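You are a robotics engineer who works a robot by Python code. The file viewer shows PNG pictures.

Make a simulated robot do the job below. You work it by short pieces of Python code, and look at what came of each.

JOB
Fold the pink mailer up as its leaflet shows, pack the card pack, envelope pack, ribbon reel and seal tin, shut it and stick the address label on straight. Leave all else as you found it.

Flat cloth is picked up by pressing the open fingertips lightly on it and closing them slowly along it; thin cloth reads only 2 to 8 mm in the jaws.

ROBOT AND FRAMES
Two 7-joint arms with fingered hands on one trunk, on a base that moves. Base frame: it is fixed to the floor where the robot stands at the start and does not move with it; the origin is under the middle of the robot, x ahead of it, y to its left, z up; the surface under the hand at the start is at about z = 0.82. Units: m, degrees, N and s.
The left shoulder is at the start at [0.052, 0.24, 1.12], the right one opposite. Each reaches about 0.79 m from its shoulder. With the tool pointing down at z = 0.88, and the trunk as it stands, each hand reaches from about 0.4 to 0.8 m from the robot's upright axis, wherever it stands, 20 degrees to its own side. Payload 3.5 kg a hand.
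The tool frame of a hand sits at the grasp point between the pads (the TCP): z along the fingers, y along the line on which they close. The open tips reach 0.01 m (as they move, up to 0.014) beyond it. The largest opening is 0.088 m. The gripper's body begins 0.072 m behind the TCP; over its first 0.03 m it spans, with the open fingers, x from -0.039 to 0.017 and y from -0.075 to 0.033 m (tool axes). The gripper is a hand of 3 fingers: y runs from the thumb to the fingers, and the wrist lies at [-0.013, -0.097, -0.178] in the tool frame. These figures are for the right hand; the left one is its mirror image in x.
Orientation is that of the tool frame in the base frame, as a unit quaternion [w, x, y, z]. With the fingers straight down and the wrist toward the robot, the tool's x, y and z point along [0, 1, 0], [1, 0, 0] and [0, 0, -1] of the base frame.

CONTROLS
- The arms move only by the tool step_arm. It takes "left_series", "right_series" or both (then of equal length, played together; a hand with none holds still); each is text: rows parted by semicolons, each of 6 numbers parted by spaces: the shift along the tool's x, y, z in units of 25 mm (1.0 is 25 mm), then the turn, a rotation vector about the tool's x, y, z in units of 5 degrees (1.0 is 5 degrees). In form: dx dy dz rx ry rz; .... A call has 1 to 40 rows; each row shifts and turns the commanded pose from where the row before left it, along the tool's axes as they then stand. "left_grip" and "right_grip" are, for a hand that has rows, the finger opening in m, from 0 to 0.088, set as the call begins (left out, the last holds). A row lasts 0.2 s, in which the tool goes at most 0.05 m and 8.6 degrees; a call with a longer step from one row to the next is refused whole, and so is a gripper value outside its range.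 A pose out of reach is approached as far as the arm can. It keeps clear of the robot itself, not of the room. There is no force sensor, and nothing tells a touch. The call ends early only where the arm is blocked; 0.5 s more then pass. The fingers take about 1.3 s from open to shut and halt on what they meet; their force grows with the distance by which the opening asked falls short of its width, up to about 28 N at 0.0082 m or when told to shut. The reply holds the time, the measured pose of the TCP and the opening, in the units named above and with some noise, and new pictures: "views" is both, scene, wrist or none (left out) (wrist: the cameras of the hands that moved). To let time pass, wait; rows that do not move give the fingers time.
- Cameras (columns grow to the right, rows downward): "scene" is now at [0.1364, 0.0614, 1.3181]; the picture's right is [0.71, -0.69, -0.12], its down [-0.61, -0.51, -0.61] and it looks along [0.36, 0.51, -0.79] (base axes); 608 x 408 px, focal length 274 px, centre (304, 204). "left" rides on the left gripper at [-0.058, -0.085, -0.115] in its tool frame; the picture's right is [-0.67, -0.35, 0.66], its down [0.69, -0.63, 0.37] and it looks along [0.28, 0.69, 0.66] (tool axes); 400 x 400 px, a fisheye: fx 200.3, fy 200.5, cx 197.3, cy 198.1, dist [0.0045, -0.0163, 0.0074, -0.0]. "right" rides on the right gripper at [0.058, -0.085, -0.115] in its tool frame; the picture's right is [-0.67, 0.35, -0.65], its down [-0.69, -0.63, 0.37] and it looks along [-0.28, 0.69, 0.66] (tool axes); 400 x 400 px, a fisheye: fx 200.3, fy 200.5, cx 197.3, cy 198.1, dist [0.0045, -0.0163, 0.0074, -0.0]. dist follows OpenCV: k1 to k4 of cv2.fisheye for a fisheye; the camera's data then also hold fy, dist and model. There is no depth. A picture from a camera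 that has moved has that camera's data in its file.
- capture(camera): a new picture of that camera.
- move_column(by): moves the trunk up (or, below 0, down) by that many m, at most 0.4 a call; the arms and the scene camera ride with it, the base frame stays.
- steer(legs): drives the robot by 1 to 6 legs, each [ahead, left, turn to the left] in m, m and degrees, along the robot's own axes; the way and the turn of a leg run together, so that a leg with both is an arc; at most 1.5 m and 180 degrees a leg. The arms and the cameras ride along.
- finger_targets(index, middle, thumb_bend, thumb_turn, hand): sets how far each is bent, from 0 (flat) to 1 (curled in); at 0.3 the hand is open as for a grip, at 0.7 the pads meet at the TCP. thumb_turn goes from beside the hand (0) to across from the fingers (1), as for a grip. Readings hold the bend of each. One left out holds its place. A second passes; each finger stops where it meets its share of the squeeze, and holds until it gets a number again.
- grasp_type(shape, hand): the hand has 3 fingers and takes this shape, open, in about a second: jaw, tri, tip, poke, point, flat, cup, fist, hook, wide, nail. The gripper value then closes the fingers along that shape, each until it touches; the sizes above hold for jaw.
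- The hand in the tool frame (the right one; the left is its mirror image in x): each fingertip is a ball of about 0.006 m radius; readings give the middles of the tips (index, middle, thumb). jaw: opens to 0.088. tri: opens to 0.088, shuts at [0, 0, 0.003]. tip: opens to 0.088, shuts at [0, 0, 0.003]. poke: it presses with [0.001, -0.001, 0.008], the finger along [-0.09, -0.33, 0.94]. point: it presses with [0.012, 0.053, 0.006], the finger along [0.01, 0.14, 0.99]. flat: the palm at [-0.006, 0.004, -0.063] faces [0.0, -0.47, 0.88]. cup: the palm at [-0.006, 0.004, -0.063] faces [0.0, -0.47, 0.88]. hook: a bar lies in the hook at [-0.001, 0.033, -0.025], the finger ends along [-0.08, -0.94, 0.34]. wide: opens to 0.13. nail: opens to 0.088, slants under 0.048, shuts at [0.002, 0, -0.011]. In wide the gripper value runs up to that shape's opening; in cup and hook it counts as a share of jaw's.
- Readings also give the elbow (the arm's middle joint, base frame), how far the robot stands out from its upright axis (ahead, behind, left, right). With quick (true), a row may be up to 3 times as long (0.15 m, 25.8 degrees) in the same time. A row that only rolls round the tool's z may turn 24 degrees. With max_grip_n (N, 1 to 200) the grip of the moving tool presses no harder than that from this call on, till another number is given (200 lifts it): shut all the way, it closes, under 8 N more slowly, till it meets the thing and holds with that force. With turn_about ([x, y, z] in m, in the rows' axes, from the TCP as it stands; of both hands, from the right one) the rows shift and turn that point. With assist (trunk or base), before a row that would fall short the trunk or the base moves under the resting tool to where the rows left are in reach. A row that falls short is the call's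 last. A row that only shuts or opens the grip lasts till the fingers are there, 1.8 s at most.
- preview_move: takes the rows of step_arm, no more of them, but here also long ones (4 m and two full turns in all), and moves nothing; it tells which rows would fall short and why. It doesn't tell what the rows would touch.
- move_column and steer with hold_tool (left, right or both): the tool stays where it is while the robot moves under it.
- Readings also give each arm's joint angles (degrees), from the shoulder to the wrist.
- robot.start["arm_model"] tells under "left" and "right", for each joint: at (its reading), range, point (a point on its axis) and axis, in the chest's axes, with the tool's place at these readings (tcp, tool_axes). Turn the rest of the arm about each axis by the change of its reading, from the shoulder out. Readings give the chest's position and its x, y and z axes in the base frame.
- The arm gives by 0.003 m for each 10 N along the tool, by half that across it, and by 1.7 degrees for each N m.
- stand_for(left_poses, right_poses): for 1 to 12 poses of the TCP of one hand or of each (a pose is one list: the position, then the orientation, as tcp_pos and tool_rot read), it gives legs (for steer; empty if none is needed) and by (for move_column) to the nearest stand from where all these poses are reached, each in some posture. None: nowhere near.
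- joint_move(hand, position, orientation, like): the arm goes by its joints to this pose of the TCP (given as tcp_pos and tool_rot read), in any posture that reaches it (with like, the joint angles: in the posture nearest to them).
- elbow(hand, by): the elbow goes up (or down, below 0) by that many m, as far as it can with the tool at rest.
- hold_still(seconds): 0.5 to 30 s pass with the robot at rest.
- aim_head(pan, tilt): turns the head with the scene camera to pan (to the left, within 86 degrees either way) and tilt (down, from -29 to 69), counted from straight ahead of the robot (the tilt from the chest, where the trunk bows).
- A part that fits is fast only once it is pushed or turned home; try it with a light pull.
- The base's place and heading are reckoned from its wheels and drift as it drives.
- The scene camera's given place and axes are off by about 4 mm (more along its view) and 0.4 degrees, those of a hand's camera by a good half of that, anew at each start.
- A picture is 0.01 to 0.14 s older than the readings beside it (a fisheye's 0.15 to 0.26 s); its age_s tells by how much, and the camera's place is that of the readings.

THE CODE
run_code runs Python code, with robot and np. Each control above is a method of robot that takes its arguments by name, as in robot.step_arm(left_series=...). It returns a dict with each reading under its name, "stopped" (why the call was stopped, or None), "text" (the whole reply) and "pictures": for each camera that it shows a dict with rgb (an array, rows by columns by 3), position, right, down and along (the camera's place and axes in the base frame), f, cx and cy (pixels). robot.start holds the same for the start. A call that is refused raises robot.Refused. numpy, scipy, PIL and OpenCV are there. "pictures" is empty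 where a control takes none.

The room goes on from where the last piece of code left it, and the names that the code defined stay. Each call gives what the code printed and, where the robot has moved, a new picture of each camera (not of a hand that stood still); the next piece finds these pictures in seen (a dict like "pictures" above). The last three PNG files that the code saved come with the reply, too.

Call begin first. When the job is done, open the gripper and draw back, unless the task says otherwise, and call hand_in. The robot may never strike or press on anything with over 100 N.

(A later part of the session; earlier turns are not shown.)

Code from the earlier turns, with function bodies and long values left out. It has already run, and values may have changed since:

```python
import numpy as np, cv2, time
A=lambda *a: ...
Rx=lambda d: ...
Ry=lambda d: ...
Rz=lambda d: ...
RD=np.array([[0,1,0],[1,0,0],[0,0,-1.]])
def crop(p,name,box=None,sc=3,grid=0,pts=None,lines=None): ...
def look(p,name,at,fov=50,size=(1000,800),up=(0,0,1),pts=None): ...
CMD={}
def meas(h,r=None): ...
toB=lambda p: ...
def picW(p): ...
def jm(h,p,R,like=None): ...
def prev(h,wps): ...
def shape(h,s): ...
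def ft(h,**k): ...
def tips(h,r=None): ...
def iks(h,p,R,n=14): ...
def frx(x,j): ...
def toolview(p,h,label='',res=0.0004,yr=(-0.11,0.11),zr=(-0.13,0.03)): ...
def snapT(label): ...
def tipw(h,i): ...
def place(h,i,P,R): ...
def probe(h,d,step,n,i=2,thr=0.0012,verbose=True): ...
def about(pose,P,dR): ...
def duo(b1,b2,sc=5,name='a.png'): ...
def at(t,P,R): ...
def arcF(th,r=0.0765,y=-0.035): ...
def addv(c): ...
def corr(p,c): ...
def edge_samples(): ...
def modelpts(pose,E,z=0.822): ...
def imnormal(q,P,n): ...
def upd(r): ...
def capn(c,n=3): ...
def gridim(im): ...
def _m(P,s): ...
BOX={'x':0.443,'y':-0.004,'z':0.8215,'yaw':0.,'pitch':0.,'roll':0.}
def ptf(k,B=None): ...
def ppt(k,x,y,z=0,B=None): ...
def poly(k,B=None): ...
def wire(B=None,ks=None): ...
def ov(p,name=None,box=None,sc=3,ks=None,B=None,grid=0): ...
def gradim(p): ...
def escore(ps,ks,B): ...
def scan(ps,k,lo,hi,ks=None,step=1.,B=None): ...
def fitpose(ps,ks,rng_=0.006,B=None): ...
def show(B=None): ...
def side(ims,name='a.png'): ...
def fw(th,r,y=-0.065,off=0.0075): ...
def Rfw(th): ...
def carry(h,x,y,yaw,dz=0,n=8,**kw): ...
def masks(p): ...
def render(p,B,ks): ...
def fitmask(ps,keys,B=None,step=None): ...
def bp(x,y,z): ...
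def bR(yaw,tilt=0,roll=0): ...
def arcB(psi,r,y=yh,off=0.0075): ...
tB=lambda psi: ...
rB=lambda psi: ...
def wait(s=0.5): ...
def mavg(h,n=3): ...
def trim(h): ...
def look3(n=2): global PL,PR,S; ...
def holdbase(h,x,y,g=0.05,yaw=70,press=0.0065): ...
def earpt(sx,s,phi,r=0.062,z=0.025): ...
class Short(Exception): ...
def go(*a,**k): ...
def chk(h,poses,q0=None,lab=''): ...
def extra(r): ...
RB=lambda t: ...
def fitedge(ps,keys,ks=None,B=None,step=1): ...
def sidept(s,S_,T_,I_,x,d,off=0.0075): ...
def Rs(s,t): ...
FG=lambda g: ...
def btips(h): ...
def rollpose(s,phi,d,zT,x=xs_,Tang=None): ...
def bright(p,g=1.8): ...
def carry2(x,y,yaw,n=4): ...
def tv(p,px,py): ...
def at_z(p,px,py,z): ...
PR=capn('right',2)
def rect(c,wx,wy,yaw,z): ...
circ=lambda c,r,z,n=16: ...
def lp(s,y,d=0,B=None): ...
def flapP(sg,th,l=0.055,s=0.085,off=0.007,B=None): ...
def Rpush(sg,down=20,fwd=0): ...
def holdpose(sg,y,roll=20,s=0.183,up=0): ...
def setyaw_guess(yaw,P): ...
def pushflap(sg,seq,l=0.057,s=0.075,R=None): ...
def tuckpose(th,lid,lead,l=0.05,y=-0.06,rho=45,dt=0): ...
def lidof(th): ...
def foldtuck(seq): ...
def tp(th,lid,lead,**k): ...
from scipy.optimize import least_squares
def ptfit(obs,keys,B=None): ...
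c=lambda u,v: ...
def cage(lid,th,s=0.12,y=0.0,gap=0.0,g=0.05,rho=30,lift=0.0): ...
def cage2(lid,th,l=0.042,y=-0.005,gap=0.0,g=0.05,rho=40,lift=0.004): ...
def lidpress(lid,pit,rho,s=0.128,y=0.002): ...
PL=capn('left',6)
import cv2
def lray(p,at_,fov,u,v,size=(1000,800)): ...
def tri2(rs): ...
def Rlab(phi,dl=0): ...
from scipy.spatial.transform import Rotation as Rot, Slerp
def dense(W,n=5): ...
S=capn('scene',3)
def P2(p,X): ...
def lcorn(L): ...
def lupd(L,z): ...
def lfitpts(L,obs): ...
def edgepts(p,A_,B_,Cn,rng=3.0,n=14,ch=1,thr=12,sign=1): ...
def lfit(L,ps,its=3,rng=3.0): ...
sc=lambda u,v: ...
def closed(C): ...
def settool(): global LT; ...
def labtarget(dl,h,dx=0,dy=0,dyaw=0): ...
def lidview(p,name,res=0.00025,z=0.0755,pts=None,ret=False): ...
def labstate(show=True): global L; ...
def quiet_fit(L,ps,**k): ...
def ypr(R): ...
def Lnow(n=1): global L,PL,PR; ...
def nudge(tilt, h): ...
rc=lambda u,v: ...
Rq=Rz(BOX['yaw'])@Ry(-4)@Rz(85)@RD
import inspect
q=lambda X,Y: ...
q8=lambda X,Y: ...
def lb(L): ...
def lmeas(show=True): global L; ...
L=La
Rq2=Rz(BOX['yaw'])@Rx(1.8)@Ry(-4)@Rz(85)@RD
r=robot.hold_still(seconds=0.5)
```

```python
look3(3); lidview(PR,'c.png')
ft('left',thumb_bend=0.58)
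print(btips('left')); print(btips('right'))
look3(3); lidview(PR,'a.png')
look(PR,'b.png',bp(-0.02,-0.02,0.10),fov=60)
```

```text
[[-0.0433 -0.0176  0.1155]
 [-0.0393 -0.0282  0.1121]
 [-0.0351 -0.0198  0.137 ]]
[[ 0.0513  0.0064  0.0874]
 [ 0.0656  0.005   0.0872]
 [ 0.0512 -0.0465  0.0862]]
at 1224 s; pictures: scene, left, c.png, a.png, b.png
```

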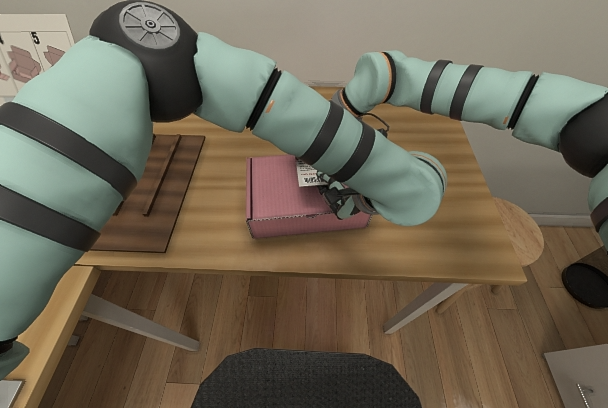

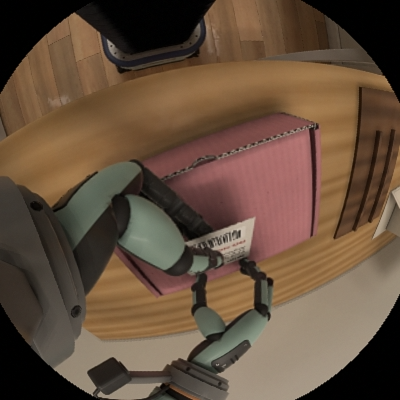

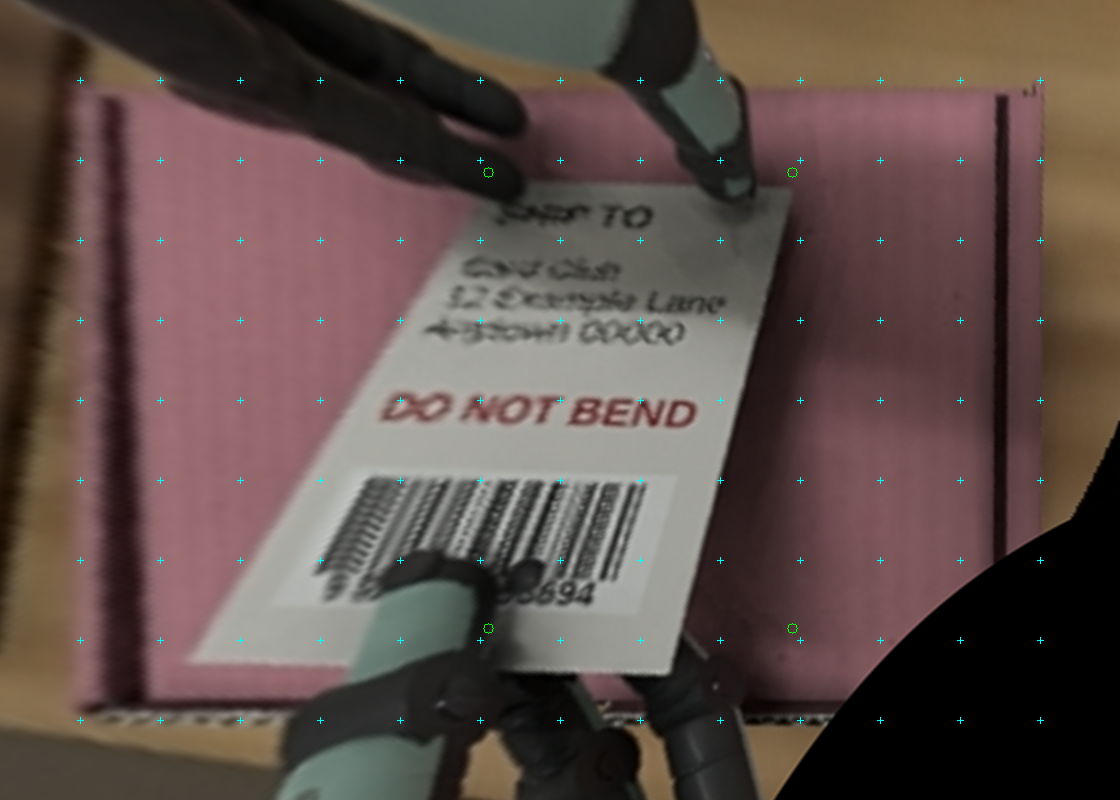

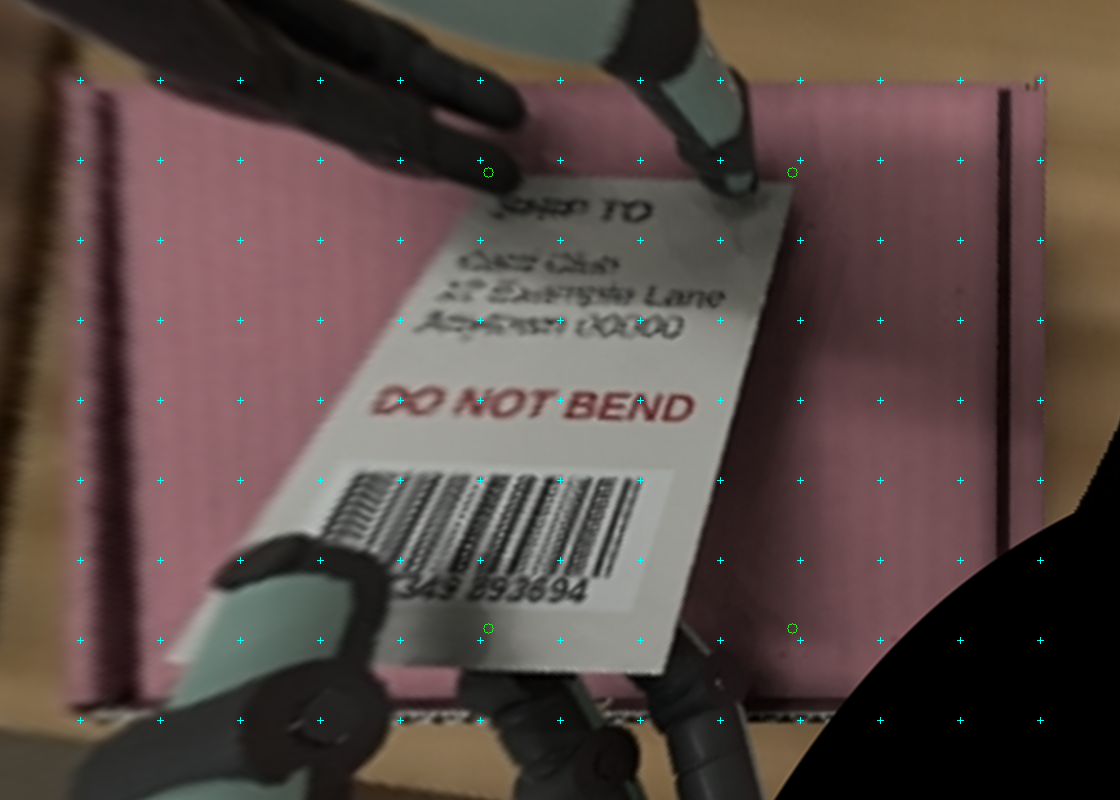

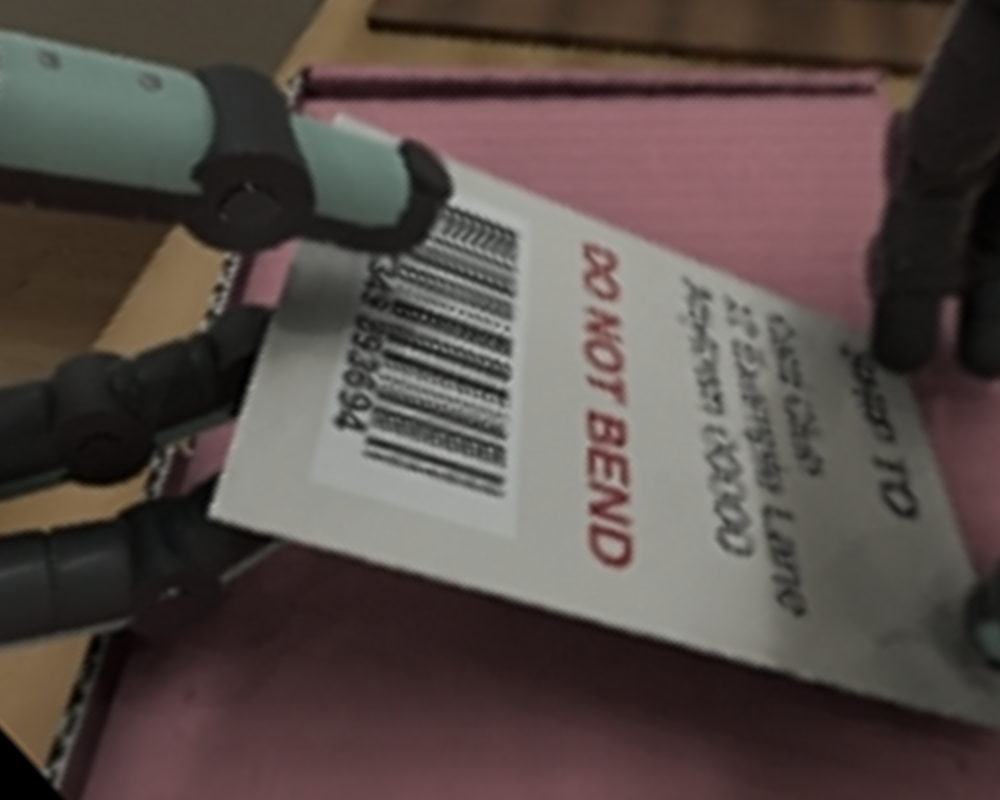

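```python
look3(5)
L1=lfit(L,[PR],rng=4.0); L1=lfit(L1,[PR],rng=2.0)
print(ypr(Rz(-BOX['yaw'])@L1[1])); print(lb(L1))
crop(PR,'a.png',(20,70,220,300),sc=4,pts=lcorn(L1))
def lidedges(p,z=0.0755):
    im,xs,ys=lidview(p,None,z=z,ret=True); g=im.astype(float)
    red=g[...,0]-g[...,1]  # pinkness
    out=[]
    # far edge: blue-minus-green/pink transitions
    pk=cv2.GaussianBlur((g[...,2]/(g[...,1]+1)),(0,0),2)
    P=[]
    for j in range(0,len(ys),10):
        if abs(ys[j])<0.105:
            i0=np.argmin(abs(xs-0.086)); i1=np.argmin(abs(xs-0.070)); d=np.diff(pk[i0:i1,j]); k=np.argmax(d); P.append((ys[j],xs[i0+k],d[k]))
    P=np.array(P); s=least_squares(lambda z:(z[0]+z[1]*P[:,0]-P[:,1])*1000,[0.078,0],loss='cauchy',f_scale=0.3)
    print('far edge x %.4f yaw %.2f'%(s.x[0],-np.degrees(s.x[1])),'med',np.median(abs(s.fun)).round(2))
    gg=cv2.GaussianBlur(g.sum(2),(0,0),2)
    for sy in(1,-1):
        P=[]
        for i in range(0,len(xs),10):
            if abs(xs[i])<0.07:
                j0,j1=sorted((np.argmin(abs(ys-sy*0.119)),np.argmin(abs(ys-sy*0.105)))); 
                if gg[i,j0:j1].max()>100: P.append((xs[i],ys[j0+np.argmin(gg[i,j0:j1])]))
        P=np.array(P); s=least_squares(lambda z:(z[0]+z[1]*P[:,0]-P[:,1])*1000,[sy*0.112,0],loss='cauchy',f_scale=0.3)
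        print('gap y %.4f yaw %.2f'%(s.x[0],np.degrees(s.x[1])),'med',np.median(abs(s.fun)).round(2))
lidedges(PR)
```

```text
n 42 med 0.07 centre [0.5007 0.0003 0.9205] ypr [ 7.8 24.9  0.2]
n 42 med 0.07 centre [0.5007 0.0003 0.9205] ypr [ 7.8 24.9  0.2]
[-1.4 24.9  0.2]
[[-0.0468  0.02    0.1231]
 [-0.0488 -0.056   0.1228]
 [ 0.0546 -0.0586  0.0749]
 [ 0.0566  0.0174  0.0752]]
far edge x 0.0791 yaw 0.18 med 1.08
gap y 0.1115 yaw 1.82 med 0.22
gap y -0.1107 yaw -0.45 med 0.13
at 1224 s; pictures: a.png
```

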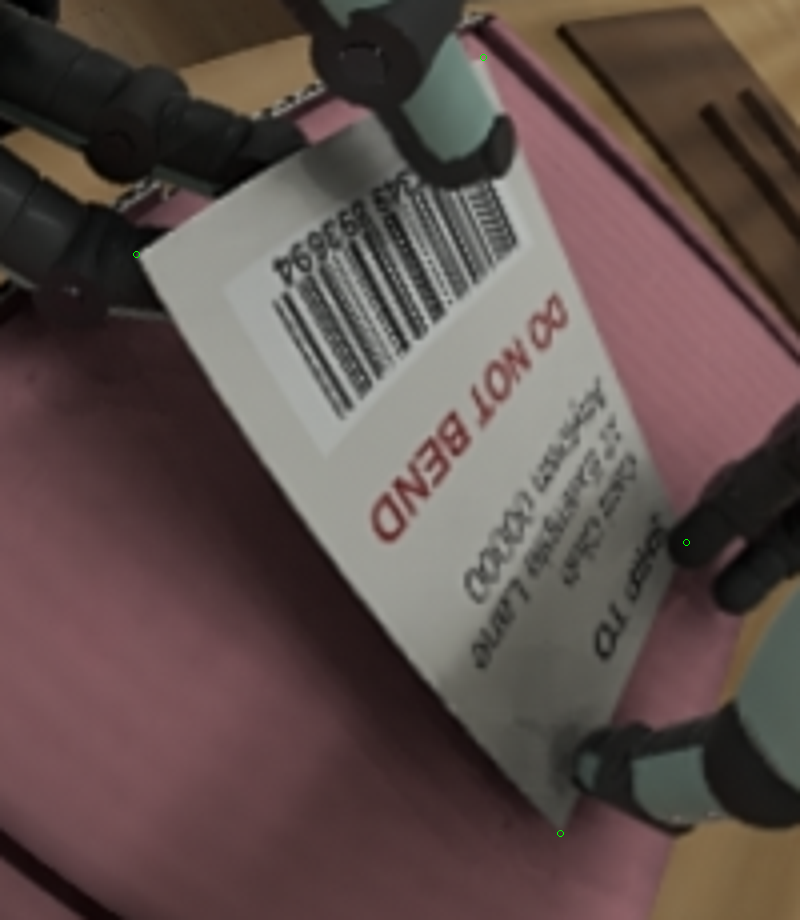

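```python
Rq3=Rz(1.6)@Rq2
go(right=(bp(0.051,-0.02,0.0862),Rq3),v=0.01,w=2)
print(btips('right'))
look3(5)
L1=lfit(L1,[PR],rng=4.0)
print(ypr(Rz(-BOX['yaw'])@L1[1])); print(lb(L1))
lidedges(PR); lidview(PR,'a.png')
```

```text
r p [0.5511 0.0079 0.9107] err_mm [3.8 0.8 3. ] dang 0.6 w 0.0407 j [91.0, 37.6, -82.8, 73.5, -73.9, 57.5, 108.7] t 1224.6
[[ 0.0515  0.0069  0.0872]
 [ 0.0659  0.0059  0.087 ]
 [ 0.0528 -0.046   0.0861]]
n 42 med 0.09 centre [ 0.5005 -0.0009  0.9205] ypr [ 9.1 24.9 -0.3]
[-0.1 24.9 -0.3]
[[-0.0481  0.0177  0.1228]
 [-0.0481 -0.0583  0.1231]
 [ 0.0553 -0.0585  0.0751]
 [ 0.0553  0.0175  0.0748]]
far edge x 0.0784 yaw 1.86 med 0.88
gap y 0.1086 yaw 3.18 med 0.17
gap y -0.1122 yaw 1.07 med 0.13
at 1225 s; pictures: scene, a.png
```

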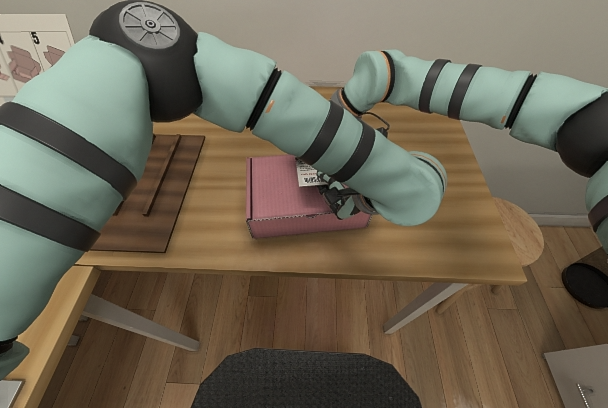

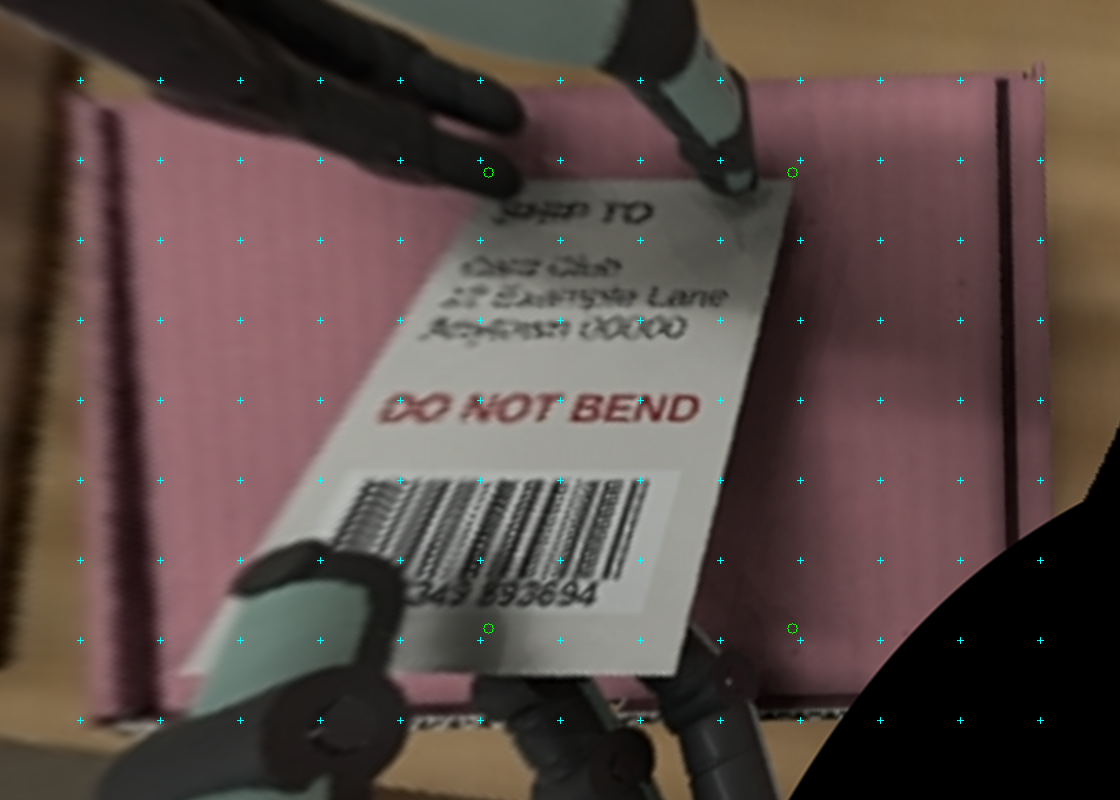

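```python
p,R=CMD['left']
d=Rz(BOX['yaw']+1)@A(-1,0,0)
wp=[(p+d*0.012+A(0,0,-0.001),R),(p+d*0.035+A(0,0,-0.001),R)]
if prev('left',wp): go(left=wp,v=0.015)
print(btips('left')); print(btips('right'))
look3(4)
lidview(PR,'a.png'); lidview(PL,'b.png')
```

```text
every row is in reach
l p [ 0.4199 -0.0151  0.9373] err_mm [0.7 1.6 1.8] dang 0.2 w 0.0072 j [116.2, 9.2, -100.7, 98.1, 116.6, -111.1, 6.2] t 1225.6
[[-0.0777 -0.0184  0.1161]
 [-0.0738 -0.029   0.1127]
 [-0.0698 -0.02    0.1357]]
[[ 0.0498  0.0068  0.0835]
 [ 0.0641  0.0064  0.0853]
 [ 0.0499 -0.0455  0.0836]]
at 1226 s; pictures: scene, left, a.png, b.png
```

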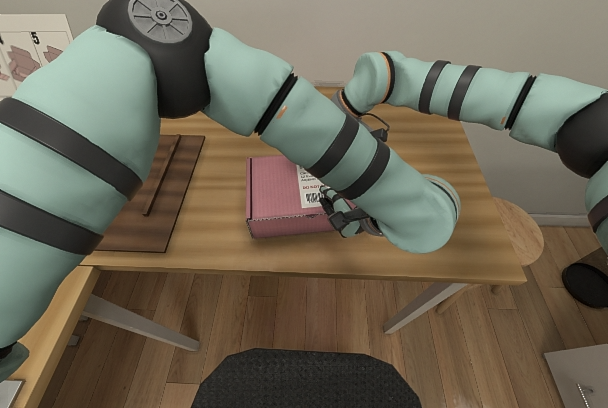

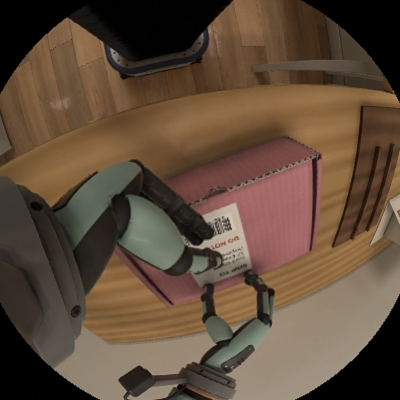

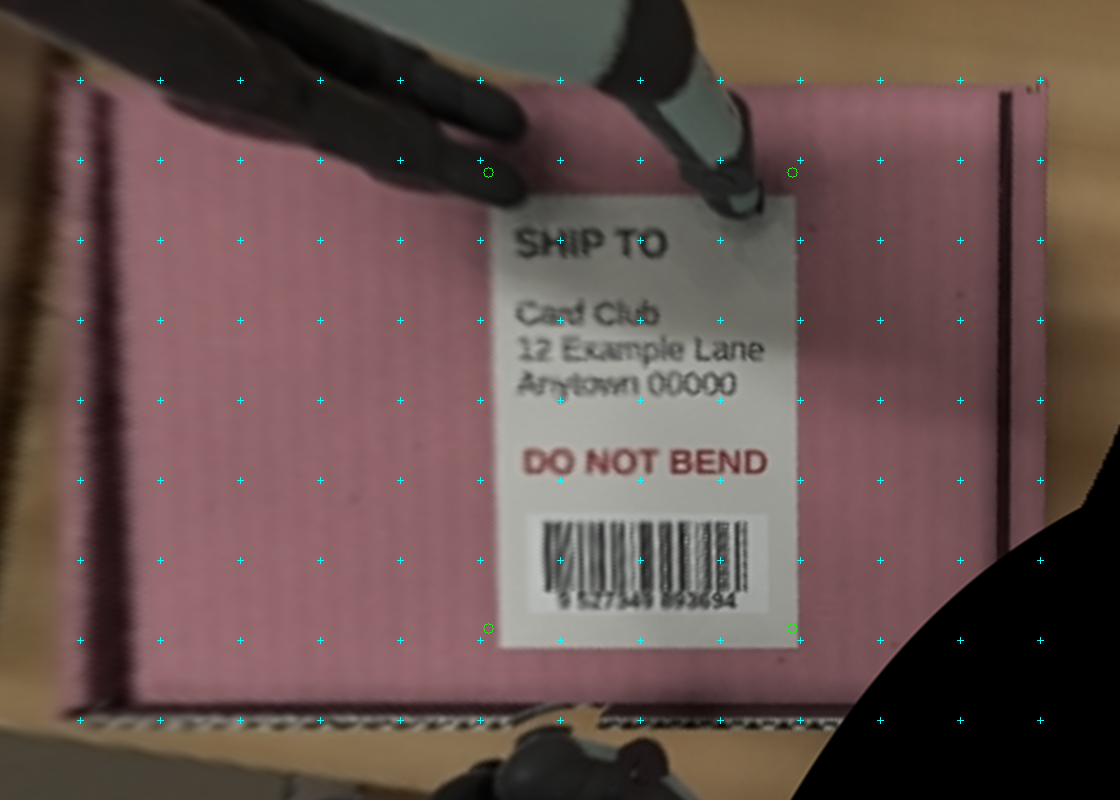

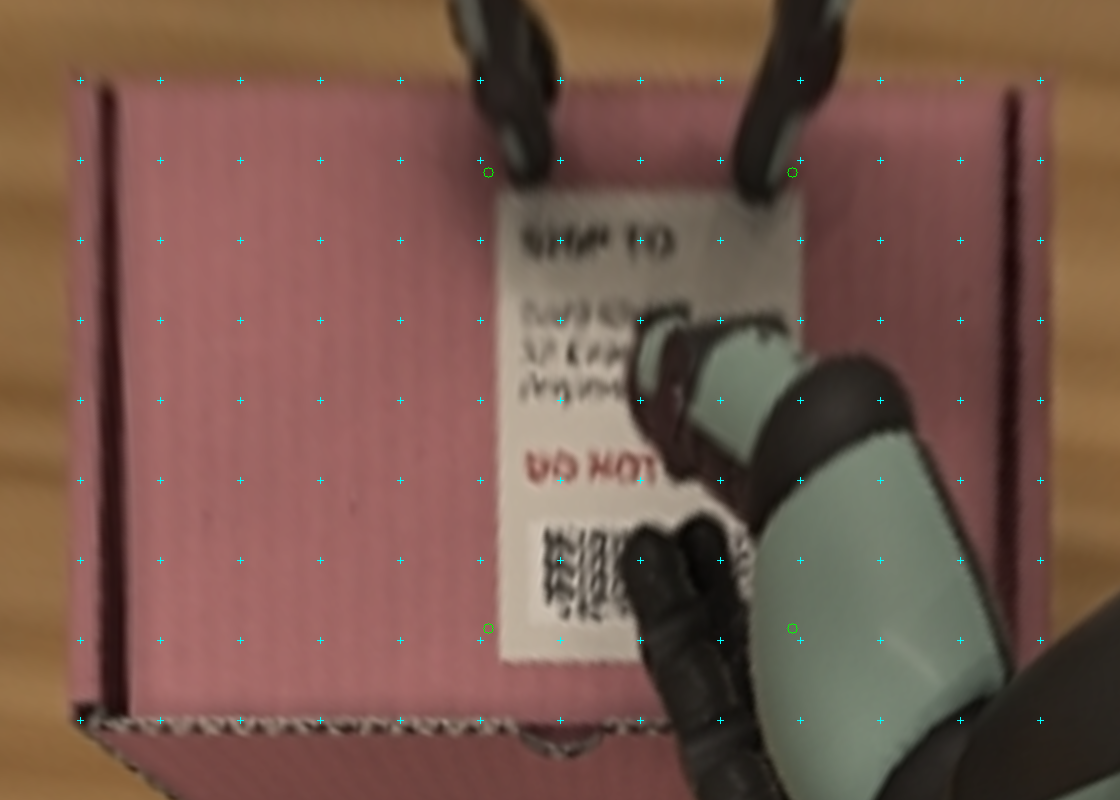

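```python
p,R=CMD['left']
wp=[(p+A(-0.005,0,0.03),R),(A(0.44,0.06,0.99),R),(A(0.48,0.16,0.995),R),(A(0.49,0.24,1.0),R)]
if prev('left',wp): go(left=wp,v=0.08)
go(right=(bp(0.051,-0.02,0.095),Rq2),v=0.02)
look3(3); lidview(PR,'a.png'); lidview(S,'b.png')
lidedges(S)
```

```text
every row is in reach
Traceback (most recent call last):
  File "code200", line 3, in <module>
    if prev('left',wp): go(left=wp,v=0.08)
                        ~~^^^^^^^^^^^^^^^^
  File "code65", line 7, in go
    r=_go(*a,**k); e=extra(r)
Refused: row 4 steps farther than a row can; nothing moved
at 1226 s; pictures: scene
```

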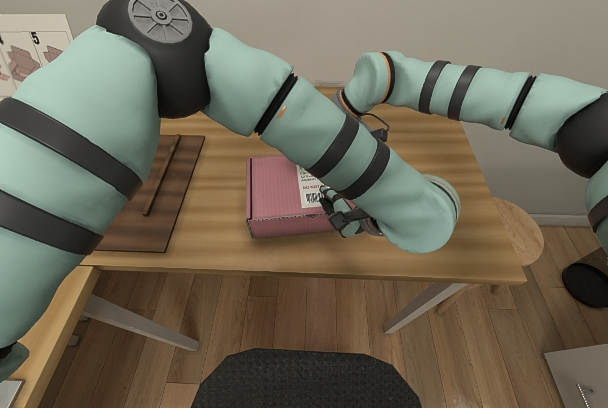

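```python
p,R=CMD['left']; print(p, meas('left')[0])
wp=[(p+A(-0.005,0,0.03),R),(A(0.44,0.06,0.99),R),(A(0.48,0.16,0.995),R),(A(0.49,0.24,1.0),R)]
if prev('left',wp): go(left=wp,v=0.025)
go(right=(bp(0.051,-0.02,0.10),Rq2),v=0.005)
look3(3); lidview(PR,'a.png'); lidview(S,'b.png')
lidedges(S)
```

```text
[ 0.4192 -0.0167  0.9355] [ 0.4199 -0.0151  0.9373]
every row is in reach
l p [0.4909 0.2425 1.0006] err_mm [0.9 2.5 0.6] dang 0.3 w 0.0067 j [107.3, 62.0, -99.1, 125.6, 98.4, -107.9, -19.1] t 1229.7
r p [0.5476 0.0087 0.9216] err_mm [0.4 1.6 0.1] dang 0.5 w 0.0392 j [91.6, 38.5, -82.9, 74.8, -74.1, 56.9, 111.5] t 1231.3
far edge x 0.0786 yaw -0.50 med 0.7
gap y 0.1125 yaw -0.07 med 0.04
gap y -0.1118 yaw -0.46 med 0.08
at 1231 s; pictures: scene, right, left, a.png, b.png
```

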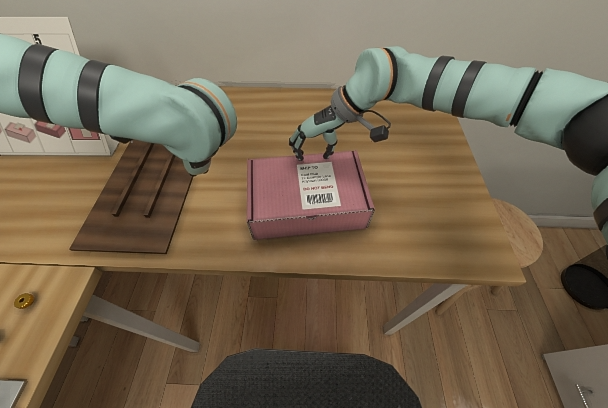

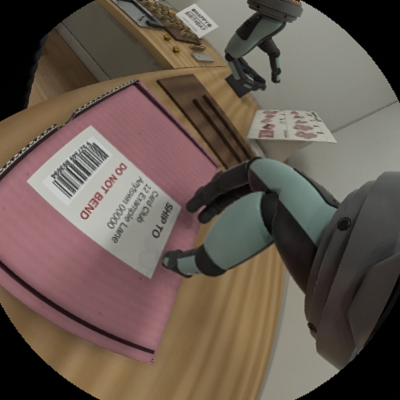

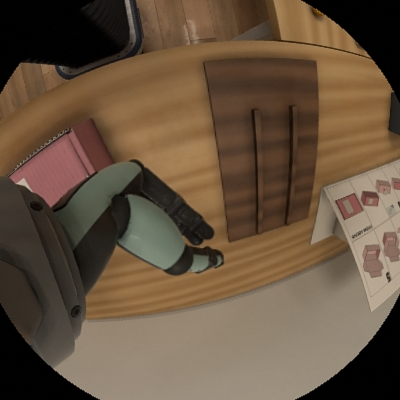

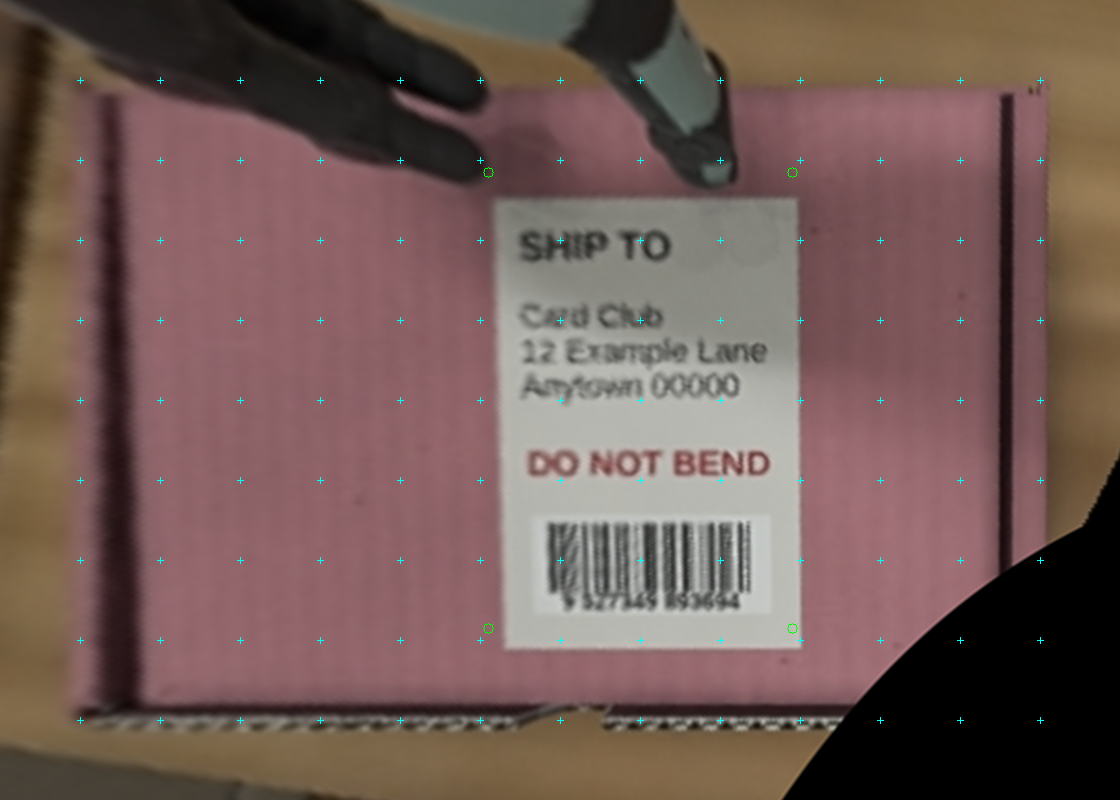

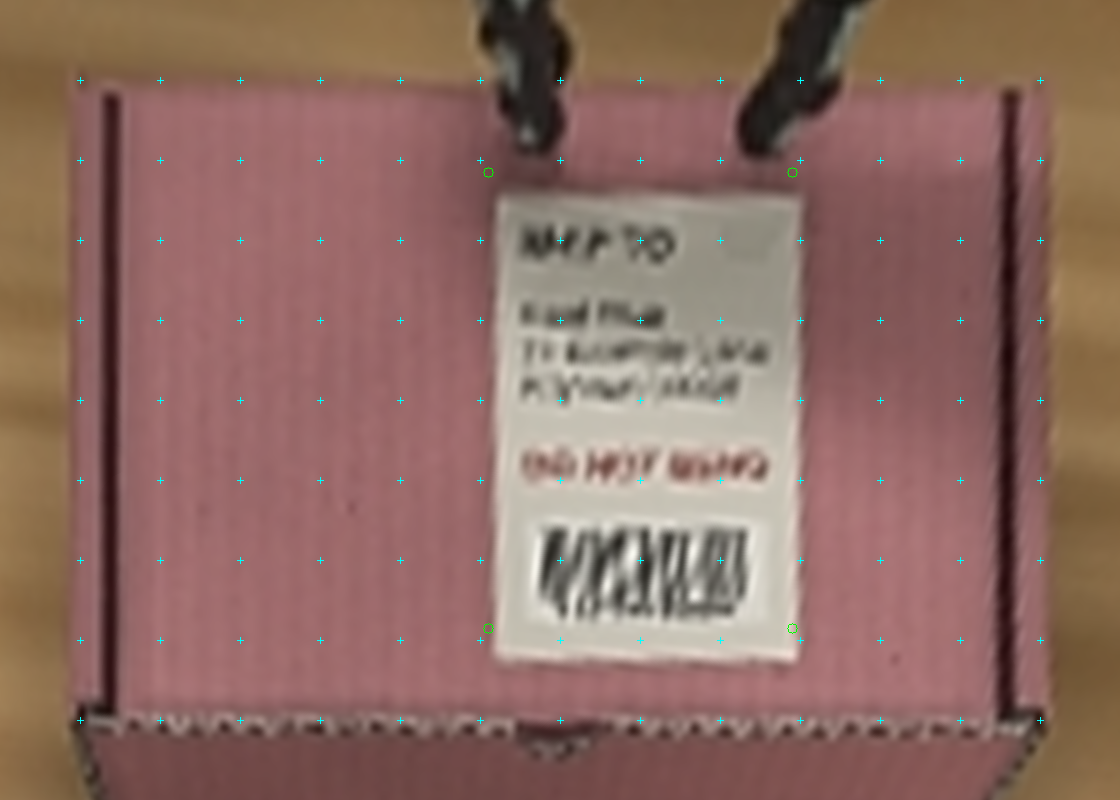

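```python
def press(x,y,R,lim=0.0035,zmin=0.077):
    go(right=(bp(x,y,0.094),R),v=0.012,quiet=True)
    e0=mavg('right')[0][2]-bp(x,y,0.094)[2]
    z=0.0865; log=[]
    while z>=zmin:
        go(right=(bp(x,y,z),R),v=0.004,quiet=True)
        e=mavg('right')[0][2]-bp(x,y,z)[2]-e0; log.append((round(z,4),round(e*1000,1)))
        if e>lim: break
        z-=0.0017
    wait(1.0)
    tz=btips('right')
    print(x,y,log,'tips',np.round(tz[:,2],4))
    go(right=(bp(x,y,0.095),R),v=0.005,quiet=True)
for x in (-0.008,0.034,-0.052):
    press(x,-0.022,Rq2)
go(right=(bp(0.0,-0.022,0.11),Rq2),v=0.012)
look3(3); lidview(S,'b.png'); lidedges(S)
```

```text
-0.008 -0.022 [(0.0865, np.float64(-1.5)), (0.0848, np.float64(-0.6)), (0.0831, np.float64(1.6)), (0.0814, np.float64(3.2)), (0.0797, np.float64(4.8))] tips [0.0807 0.0824 0.0817]
0.034 -0.022 [(0.0865, np.float64(0.4)), (0.0848, np.float64(1.8)), (0.0831, np.float64(3.3)), (0.0814, np.float64(4.5))] tips [0.0818 0.0836 0.0828]
-0.052 -0.022 [(0.0865, np.float64(0.5)), (0.0848, np.float64(1.7)), (0.0831, np.float64(0.4)), (0.0814, np.float64(1.9)), (0.0797, np.float64(3.7))] tips [0.0781 0.0798 0.0793]
r p [ 0.4979 -0.0025  0.9313] err_mm [ 0.7  0.5 -0.2] dang 0.5 w 0.0395 j [92.3, 46.4, -84.2, 91.8, -78.0, 50.9, 124.0] t 1251.0
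far edge x 0.0781 yaw -0.79 med 1.03
gap y 0.1125 yaw -0.05 med 0.03
gap y -0.1118 yaw -0.48 med 0.09
at 1251 s; pictures: scene, right, b.png
```

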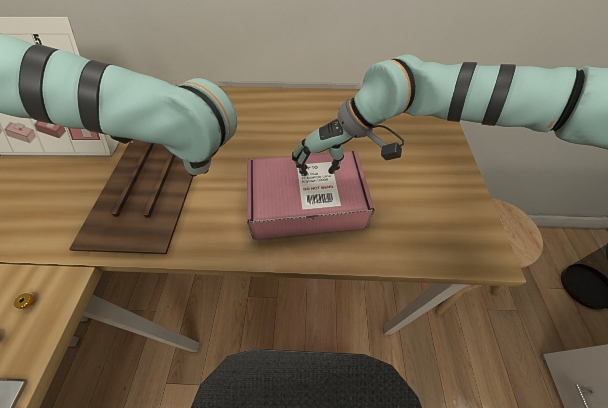

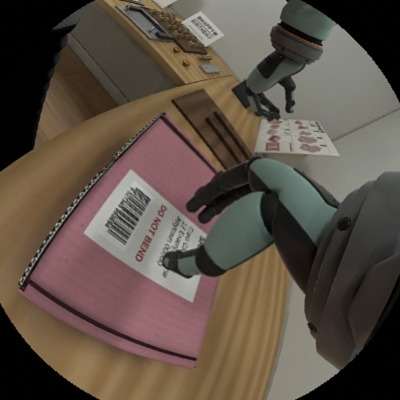

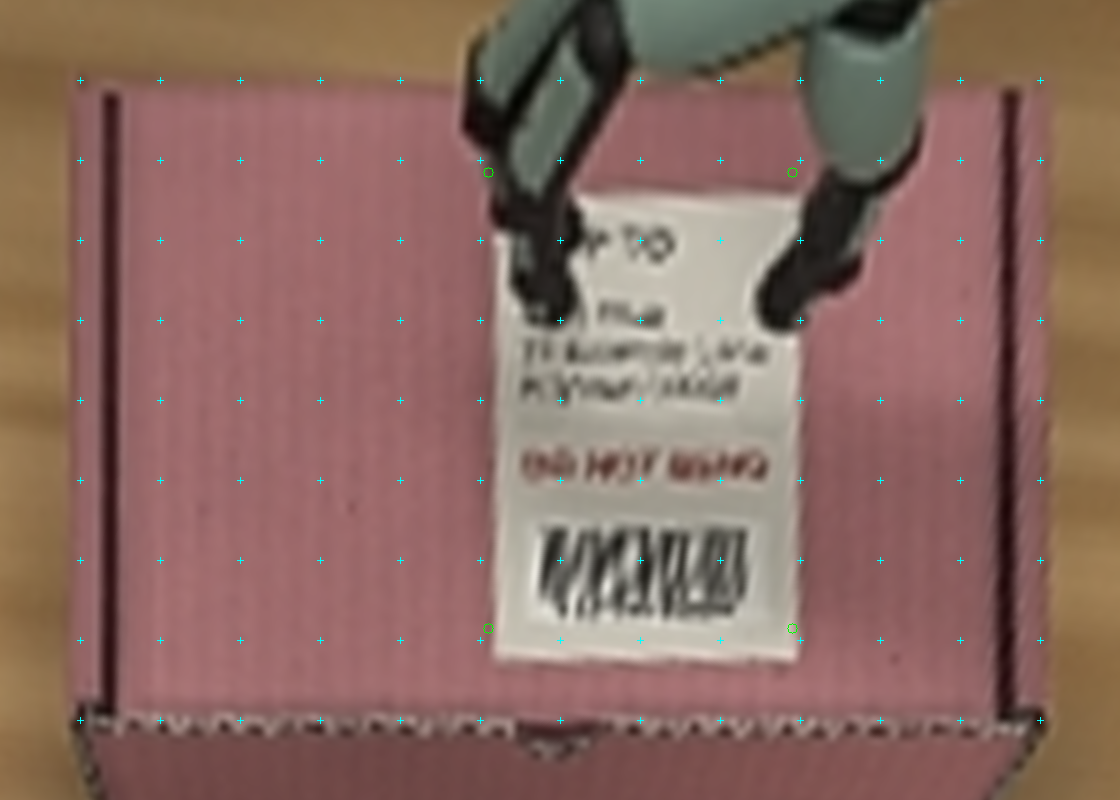

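```python
def press2(x,y,R,dz=0.0045):
    zc=0.0848+(x+0.008)*0.04   # touch height along the lid
    go(right=(bp(x,y,0.094),R),v=0.012,quiet=True)
    go(right=[(bp(x,y,zc+0.001),R),(bp(x,y,zc-dz),R)],v=0.003,quiet=True)
    wait(1.0); e=mavg('right')[0]-bp(x,y,zc-dz)
    print(x,y,np.round(e*1000,1),np.round(btips('right')[:,2],4))
    go(right=(bp(x,y,0.095),R),v=0.005,quiet=True)
for x in (0.013,-0.03): press2(x,-0.022,Rq2)
go(right=(bp(-0.03,-0.022,0.098),Rq2),rg=0.05,hold=2,v=0.01,quiet=True)
for x in (-0.057,0.043): press2(x,-0.022,Rq2)
go(right=(bp(0.04,-0.022,0.098),Rq2),rg=0.008,hold=6,v=0.01,quiet=True)
for x in (0.038,0.014,-0.008,-0.03,-0.054): press2(x,-0.022,Rq2)
go(right=(bp(0.0,-0.022,0.11),Rq2),v=0.012)
look3(3); lidview(S,'b.png'); lidedges(S)
```

```text
0.013 -0.022 [ 1.  -0.2  5.3] [0.0822 0.084  0.0824]
-0.03 -0.022 [-1.1  0.9  4.4] [0.0795 0.0813 0.0819]
-0.057 -0.022 [-0.4 -0.4  4.2] [0.0789 0.0811 0.0783]
0.043 -0.022 [1.  2.3 3.4] [0.0821 0.0842 0.0833]
0.038 -0.022 [-0.   0.7  3.4] [0.0826 0.0831 0.083 ]
0.014 -0.022 [ 0.7 -0.7  4.7] [0.0829 0.0835 0.0828]
-0.008 -0.022 [0.2 1.9 4.3] [0.0816 0.0822 0.0823]
-0.03 -0.022 [1.1 0.9 5. ] [0.0814 0.082  0.0821]
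-0.054 -0.022 [0.1 1.7 4.4] [0.0799 0.0805 0.0796]
r p [ 0.4982 -0.0017  0.934 ] err_mm [1.  1.3 2.5] dang 0.5 w 0.0088 j [93.5, 46.7, -85.4, 92.2, -76.5, 50.0, 124.0] t 1295.2
far edge x 0.0789 yaw -0.04 med 1.13
gap y 0.1125 yaw -0.04 med 0.04
gap y -0.1118 yaw -0.49 med 0.08
at 1295 s; pictures: scene, right, b.png
```

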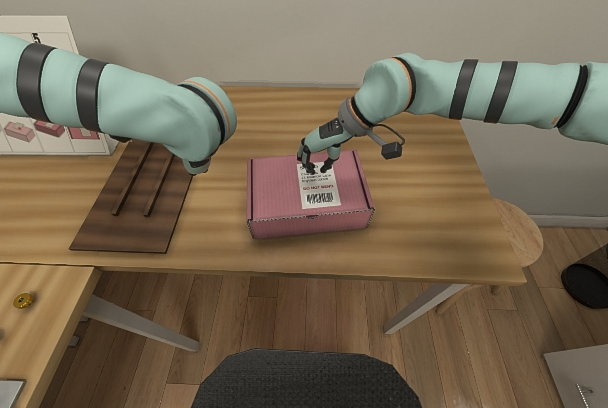

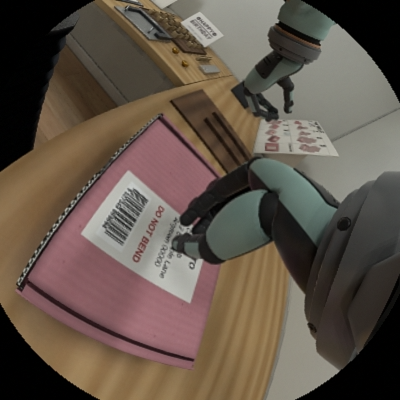

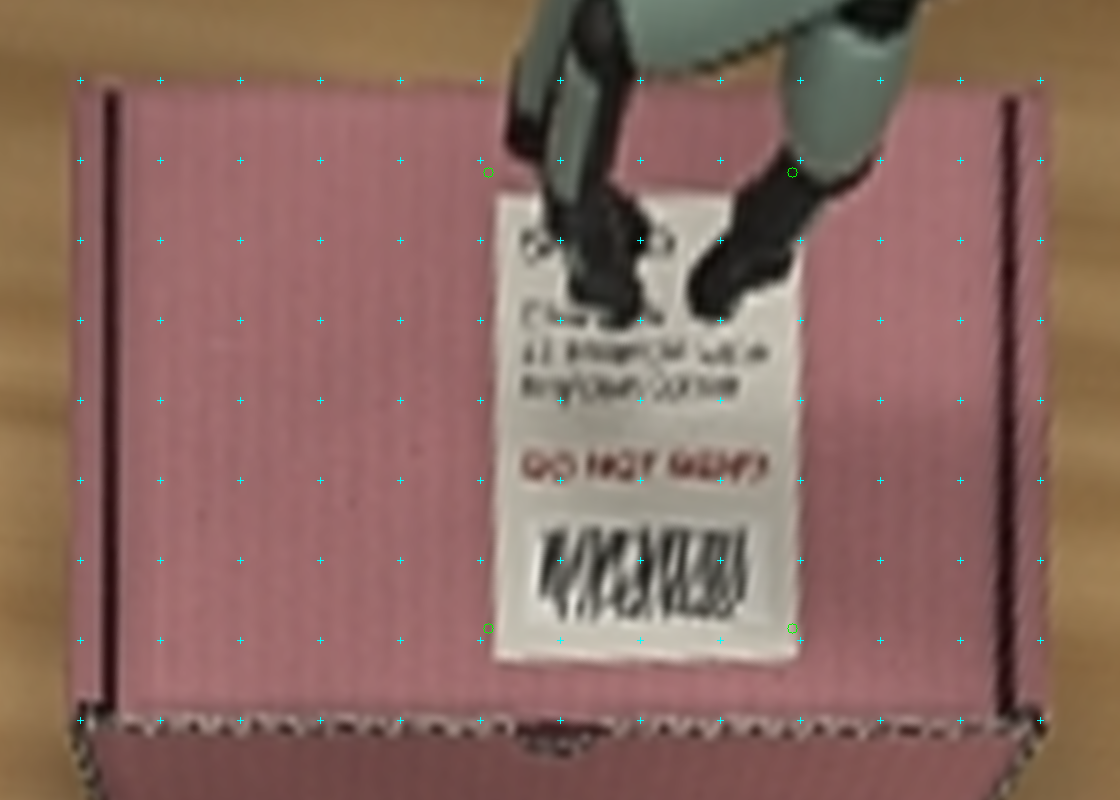

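```python
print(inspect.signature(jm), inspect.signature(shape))
Rl2=Rz(BOX['yaw'])@Rz(-60)@RD
p,R=CMD['left']
wp=[(A(0.50,0.24,1.02),R),(A(0.50,0.22,1.02),Rl2)]
print(prev('left',wp))
wp2=wp+[(bp(0.03,0.085,0.12),Rl2),(bp(0.03,0.085,0.085),Rl2)]
print(prev('left',wp2))
print(np.degrees(np.linalg.norm(Rot.from_matrix(R.T@Rl2).as_rotvec())))
```

```text
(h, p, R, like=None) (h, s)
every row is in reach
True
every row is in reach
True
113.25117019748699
at 1295 s; pictures: scene
```

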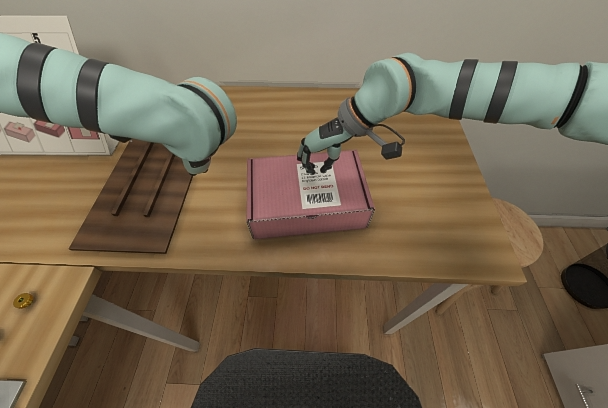

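```python
go(left=wp,v=0.02,lg=0.008)
go(left=(bp(0.03,0.088,0.115),Rl2),v=0.02)
trim('left')
print(btips('left'))
look3(2)
```

```text
l p [0.5008 0.2225 1.0201] err_mm [0.8 2.5 0.1] dang 0.2 w 0.0071 j [93.4, 84.8, -80.6, 111.1, 120.4, -54.2, 7.5] t 1300.1
l p [0.5104 0.1114 0.9367] err_mm [1.2 1.  0.2] dang 0.2 w 0.0071 j [92.4, 64.9, -87.4, 109.9, 92.6, -45.2, 31.7] t 1302.1
trim left [1.2 1.  0.2] 0.23
[[0.0302 0.0759 0.1104]
 [0.0438 0.0828 0.111 ]
 [0.026  0.096  0.1105]]
at 1303 s; pictures: scene, left
```

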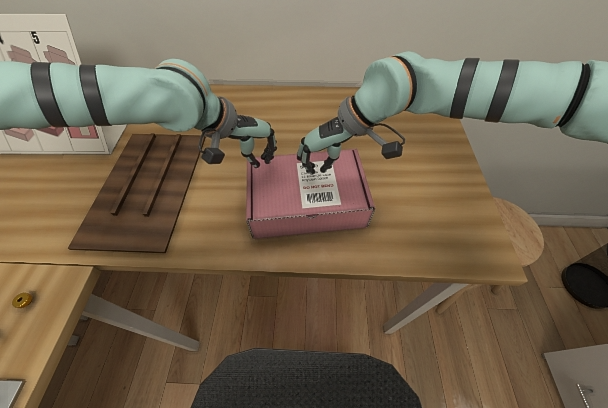

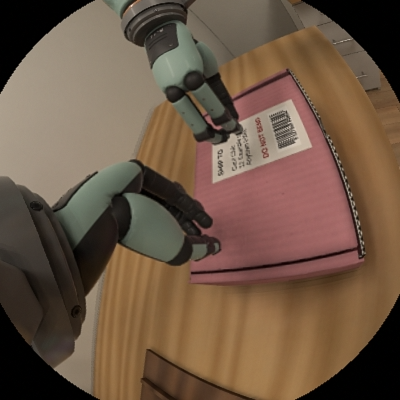

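```python
go(left=(bp(0.03,0.088,0.094),Rl2),v=0.008,quiet=True)
e0=mavg('left')[0][2]-bp(0.03,0.088,0.094)[2]; z=0.088
while z>=0.078:
    go(left=(bp(0.03,0.088,z),Rl2),v=0.004,quiet=True)
    e=mavg('left')[0][2]-bp(0.03,0.088,z)[2]-e0; print(round(z,4),round(e*1000,1))
    if e>0.004: break
    z-=0.0017
go(right=(bp(0.03,-0.034,0.096),Rq2),v=0.01,quiet=True)
look3(4); P0=PL
go(right=(bp(0.03,-0.034,0.0842),Rq2),v=0.003); print(btips('right'))
go(right=(bp(0.03,-0.024,0.0842),Rq2),v=0.002); print(btips('right'))
go(right=(bp(0.03,-0.024,0.096),Rq2),v=0.004,quiet=True)
go(right=(bp(0.03,-0.034,0.096),Rq2),v=0.01,quiet=True)
look3(4); P1=PL
lidview(P0,'a.png'); lidview(P1,'b.png')
```

```text
0.088 -0.4
0.0863 -1.2
0.0846 1.2
0.0829 2.0
0.0812 3.7
0.0795 5.7
r p [ 0.5284 -0.0087  0.9077] err_mm [-0.3  1.4  2. ] dang 0.4 w 0.0088 j [90.5, 43.0, -84.6, 82.3, -74.2, 52.8, 114.6] t 1310.1
[[ 0.0261 -0.022   0.0833]
 [ 0.0404 -0.0227  0.0838]
 [ 0.0294 -0.0437  0.0829]]
r p [0.5261 0.0014 0.908 ] err_mm [-1.   1.6  2.3] dang 0.5 w 0.0107 j [90.9, 41.7, -84.8, 81.8, -74.6, 52.3, 115.8] t 1311.6
[[ 0.0255 -0.0117  0.0835]
 [ 0.0398 -0.0124  0.0841]
 [ 0.029  -0.0319  0.0845]]
at 1313 s; pictures: scene, right, left, a.png, b.png
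```

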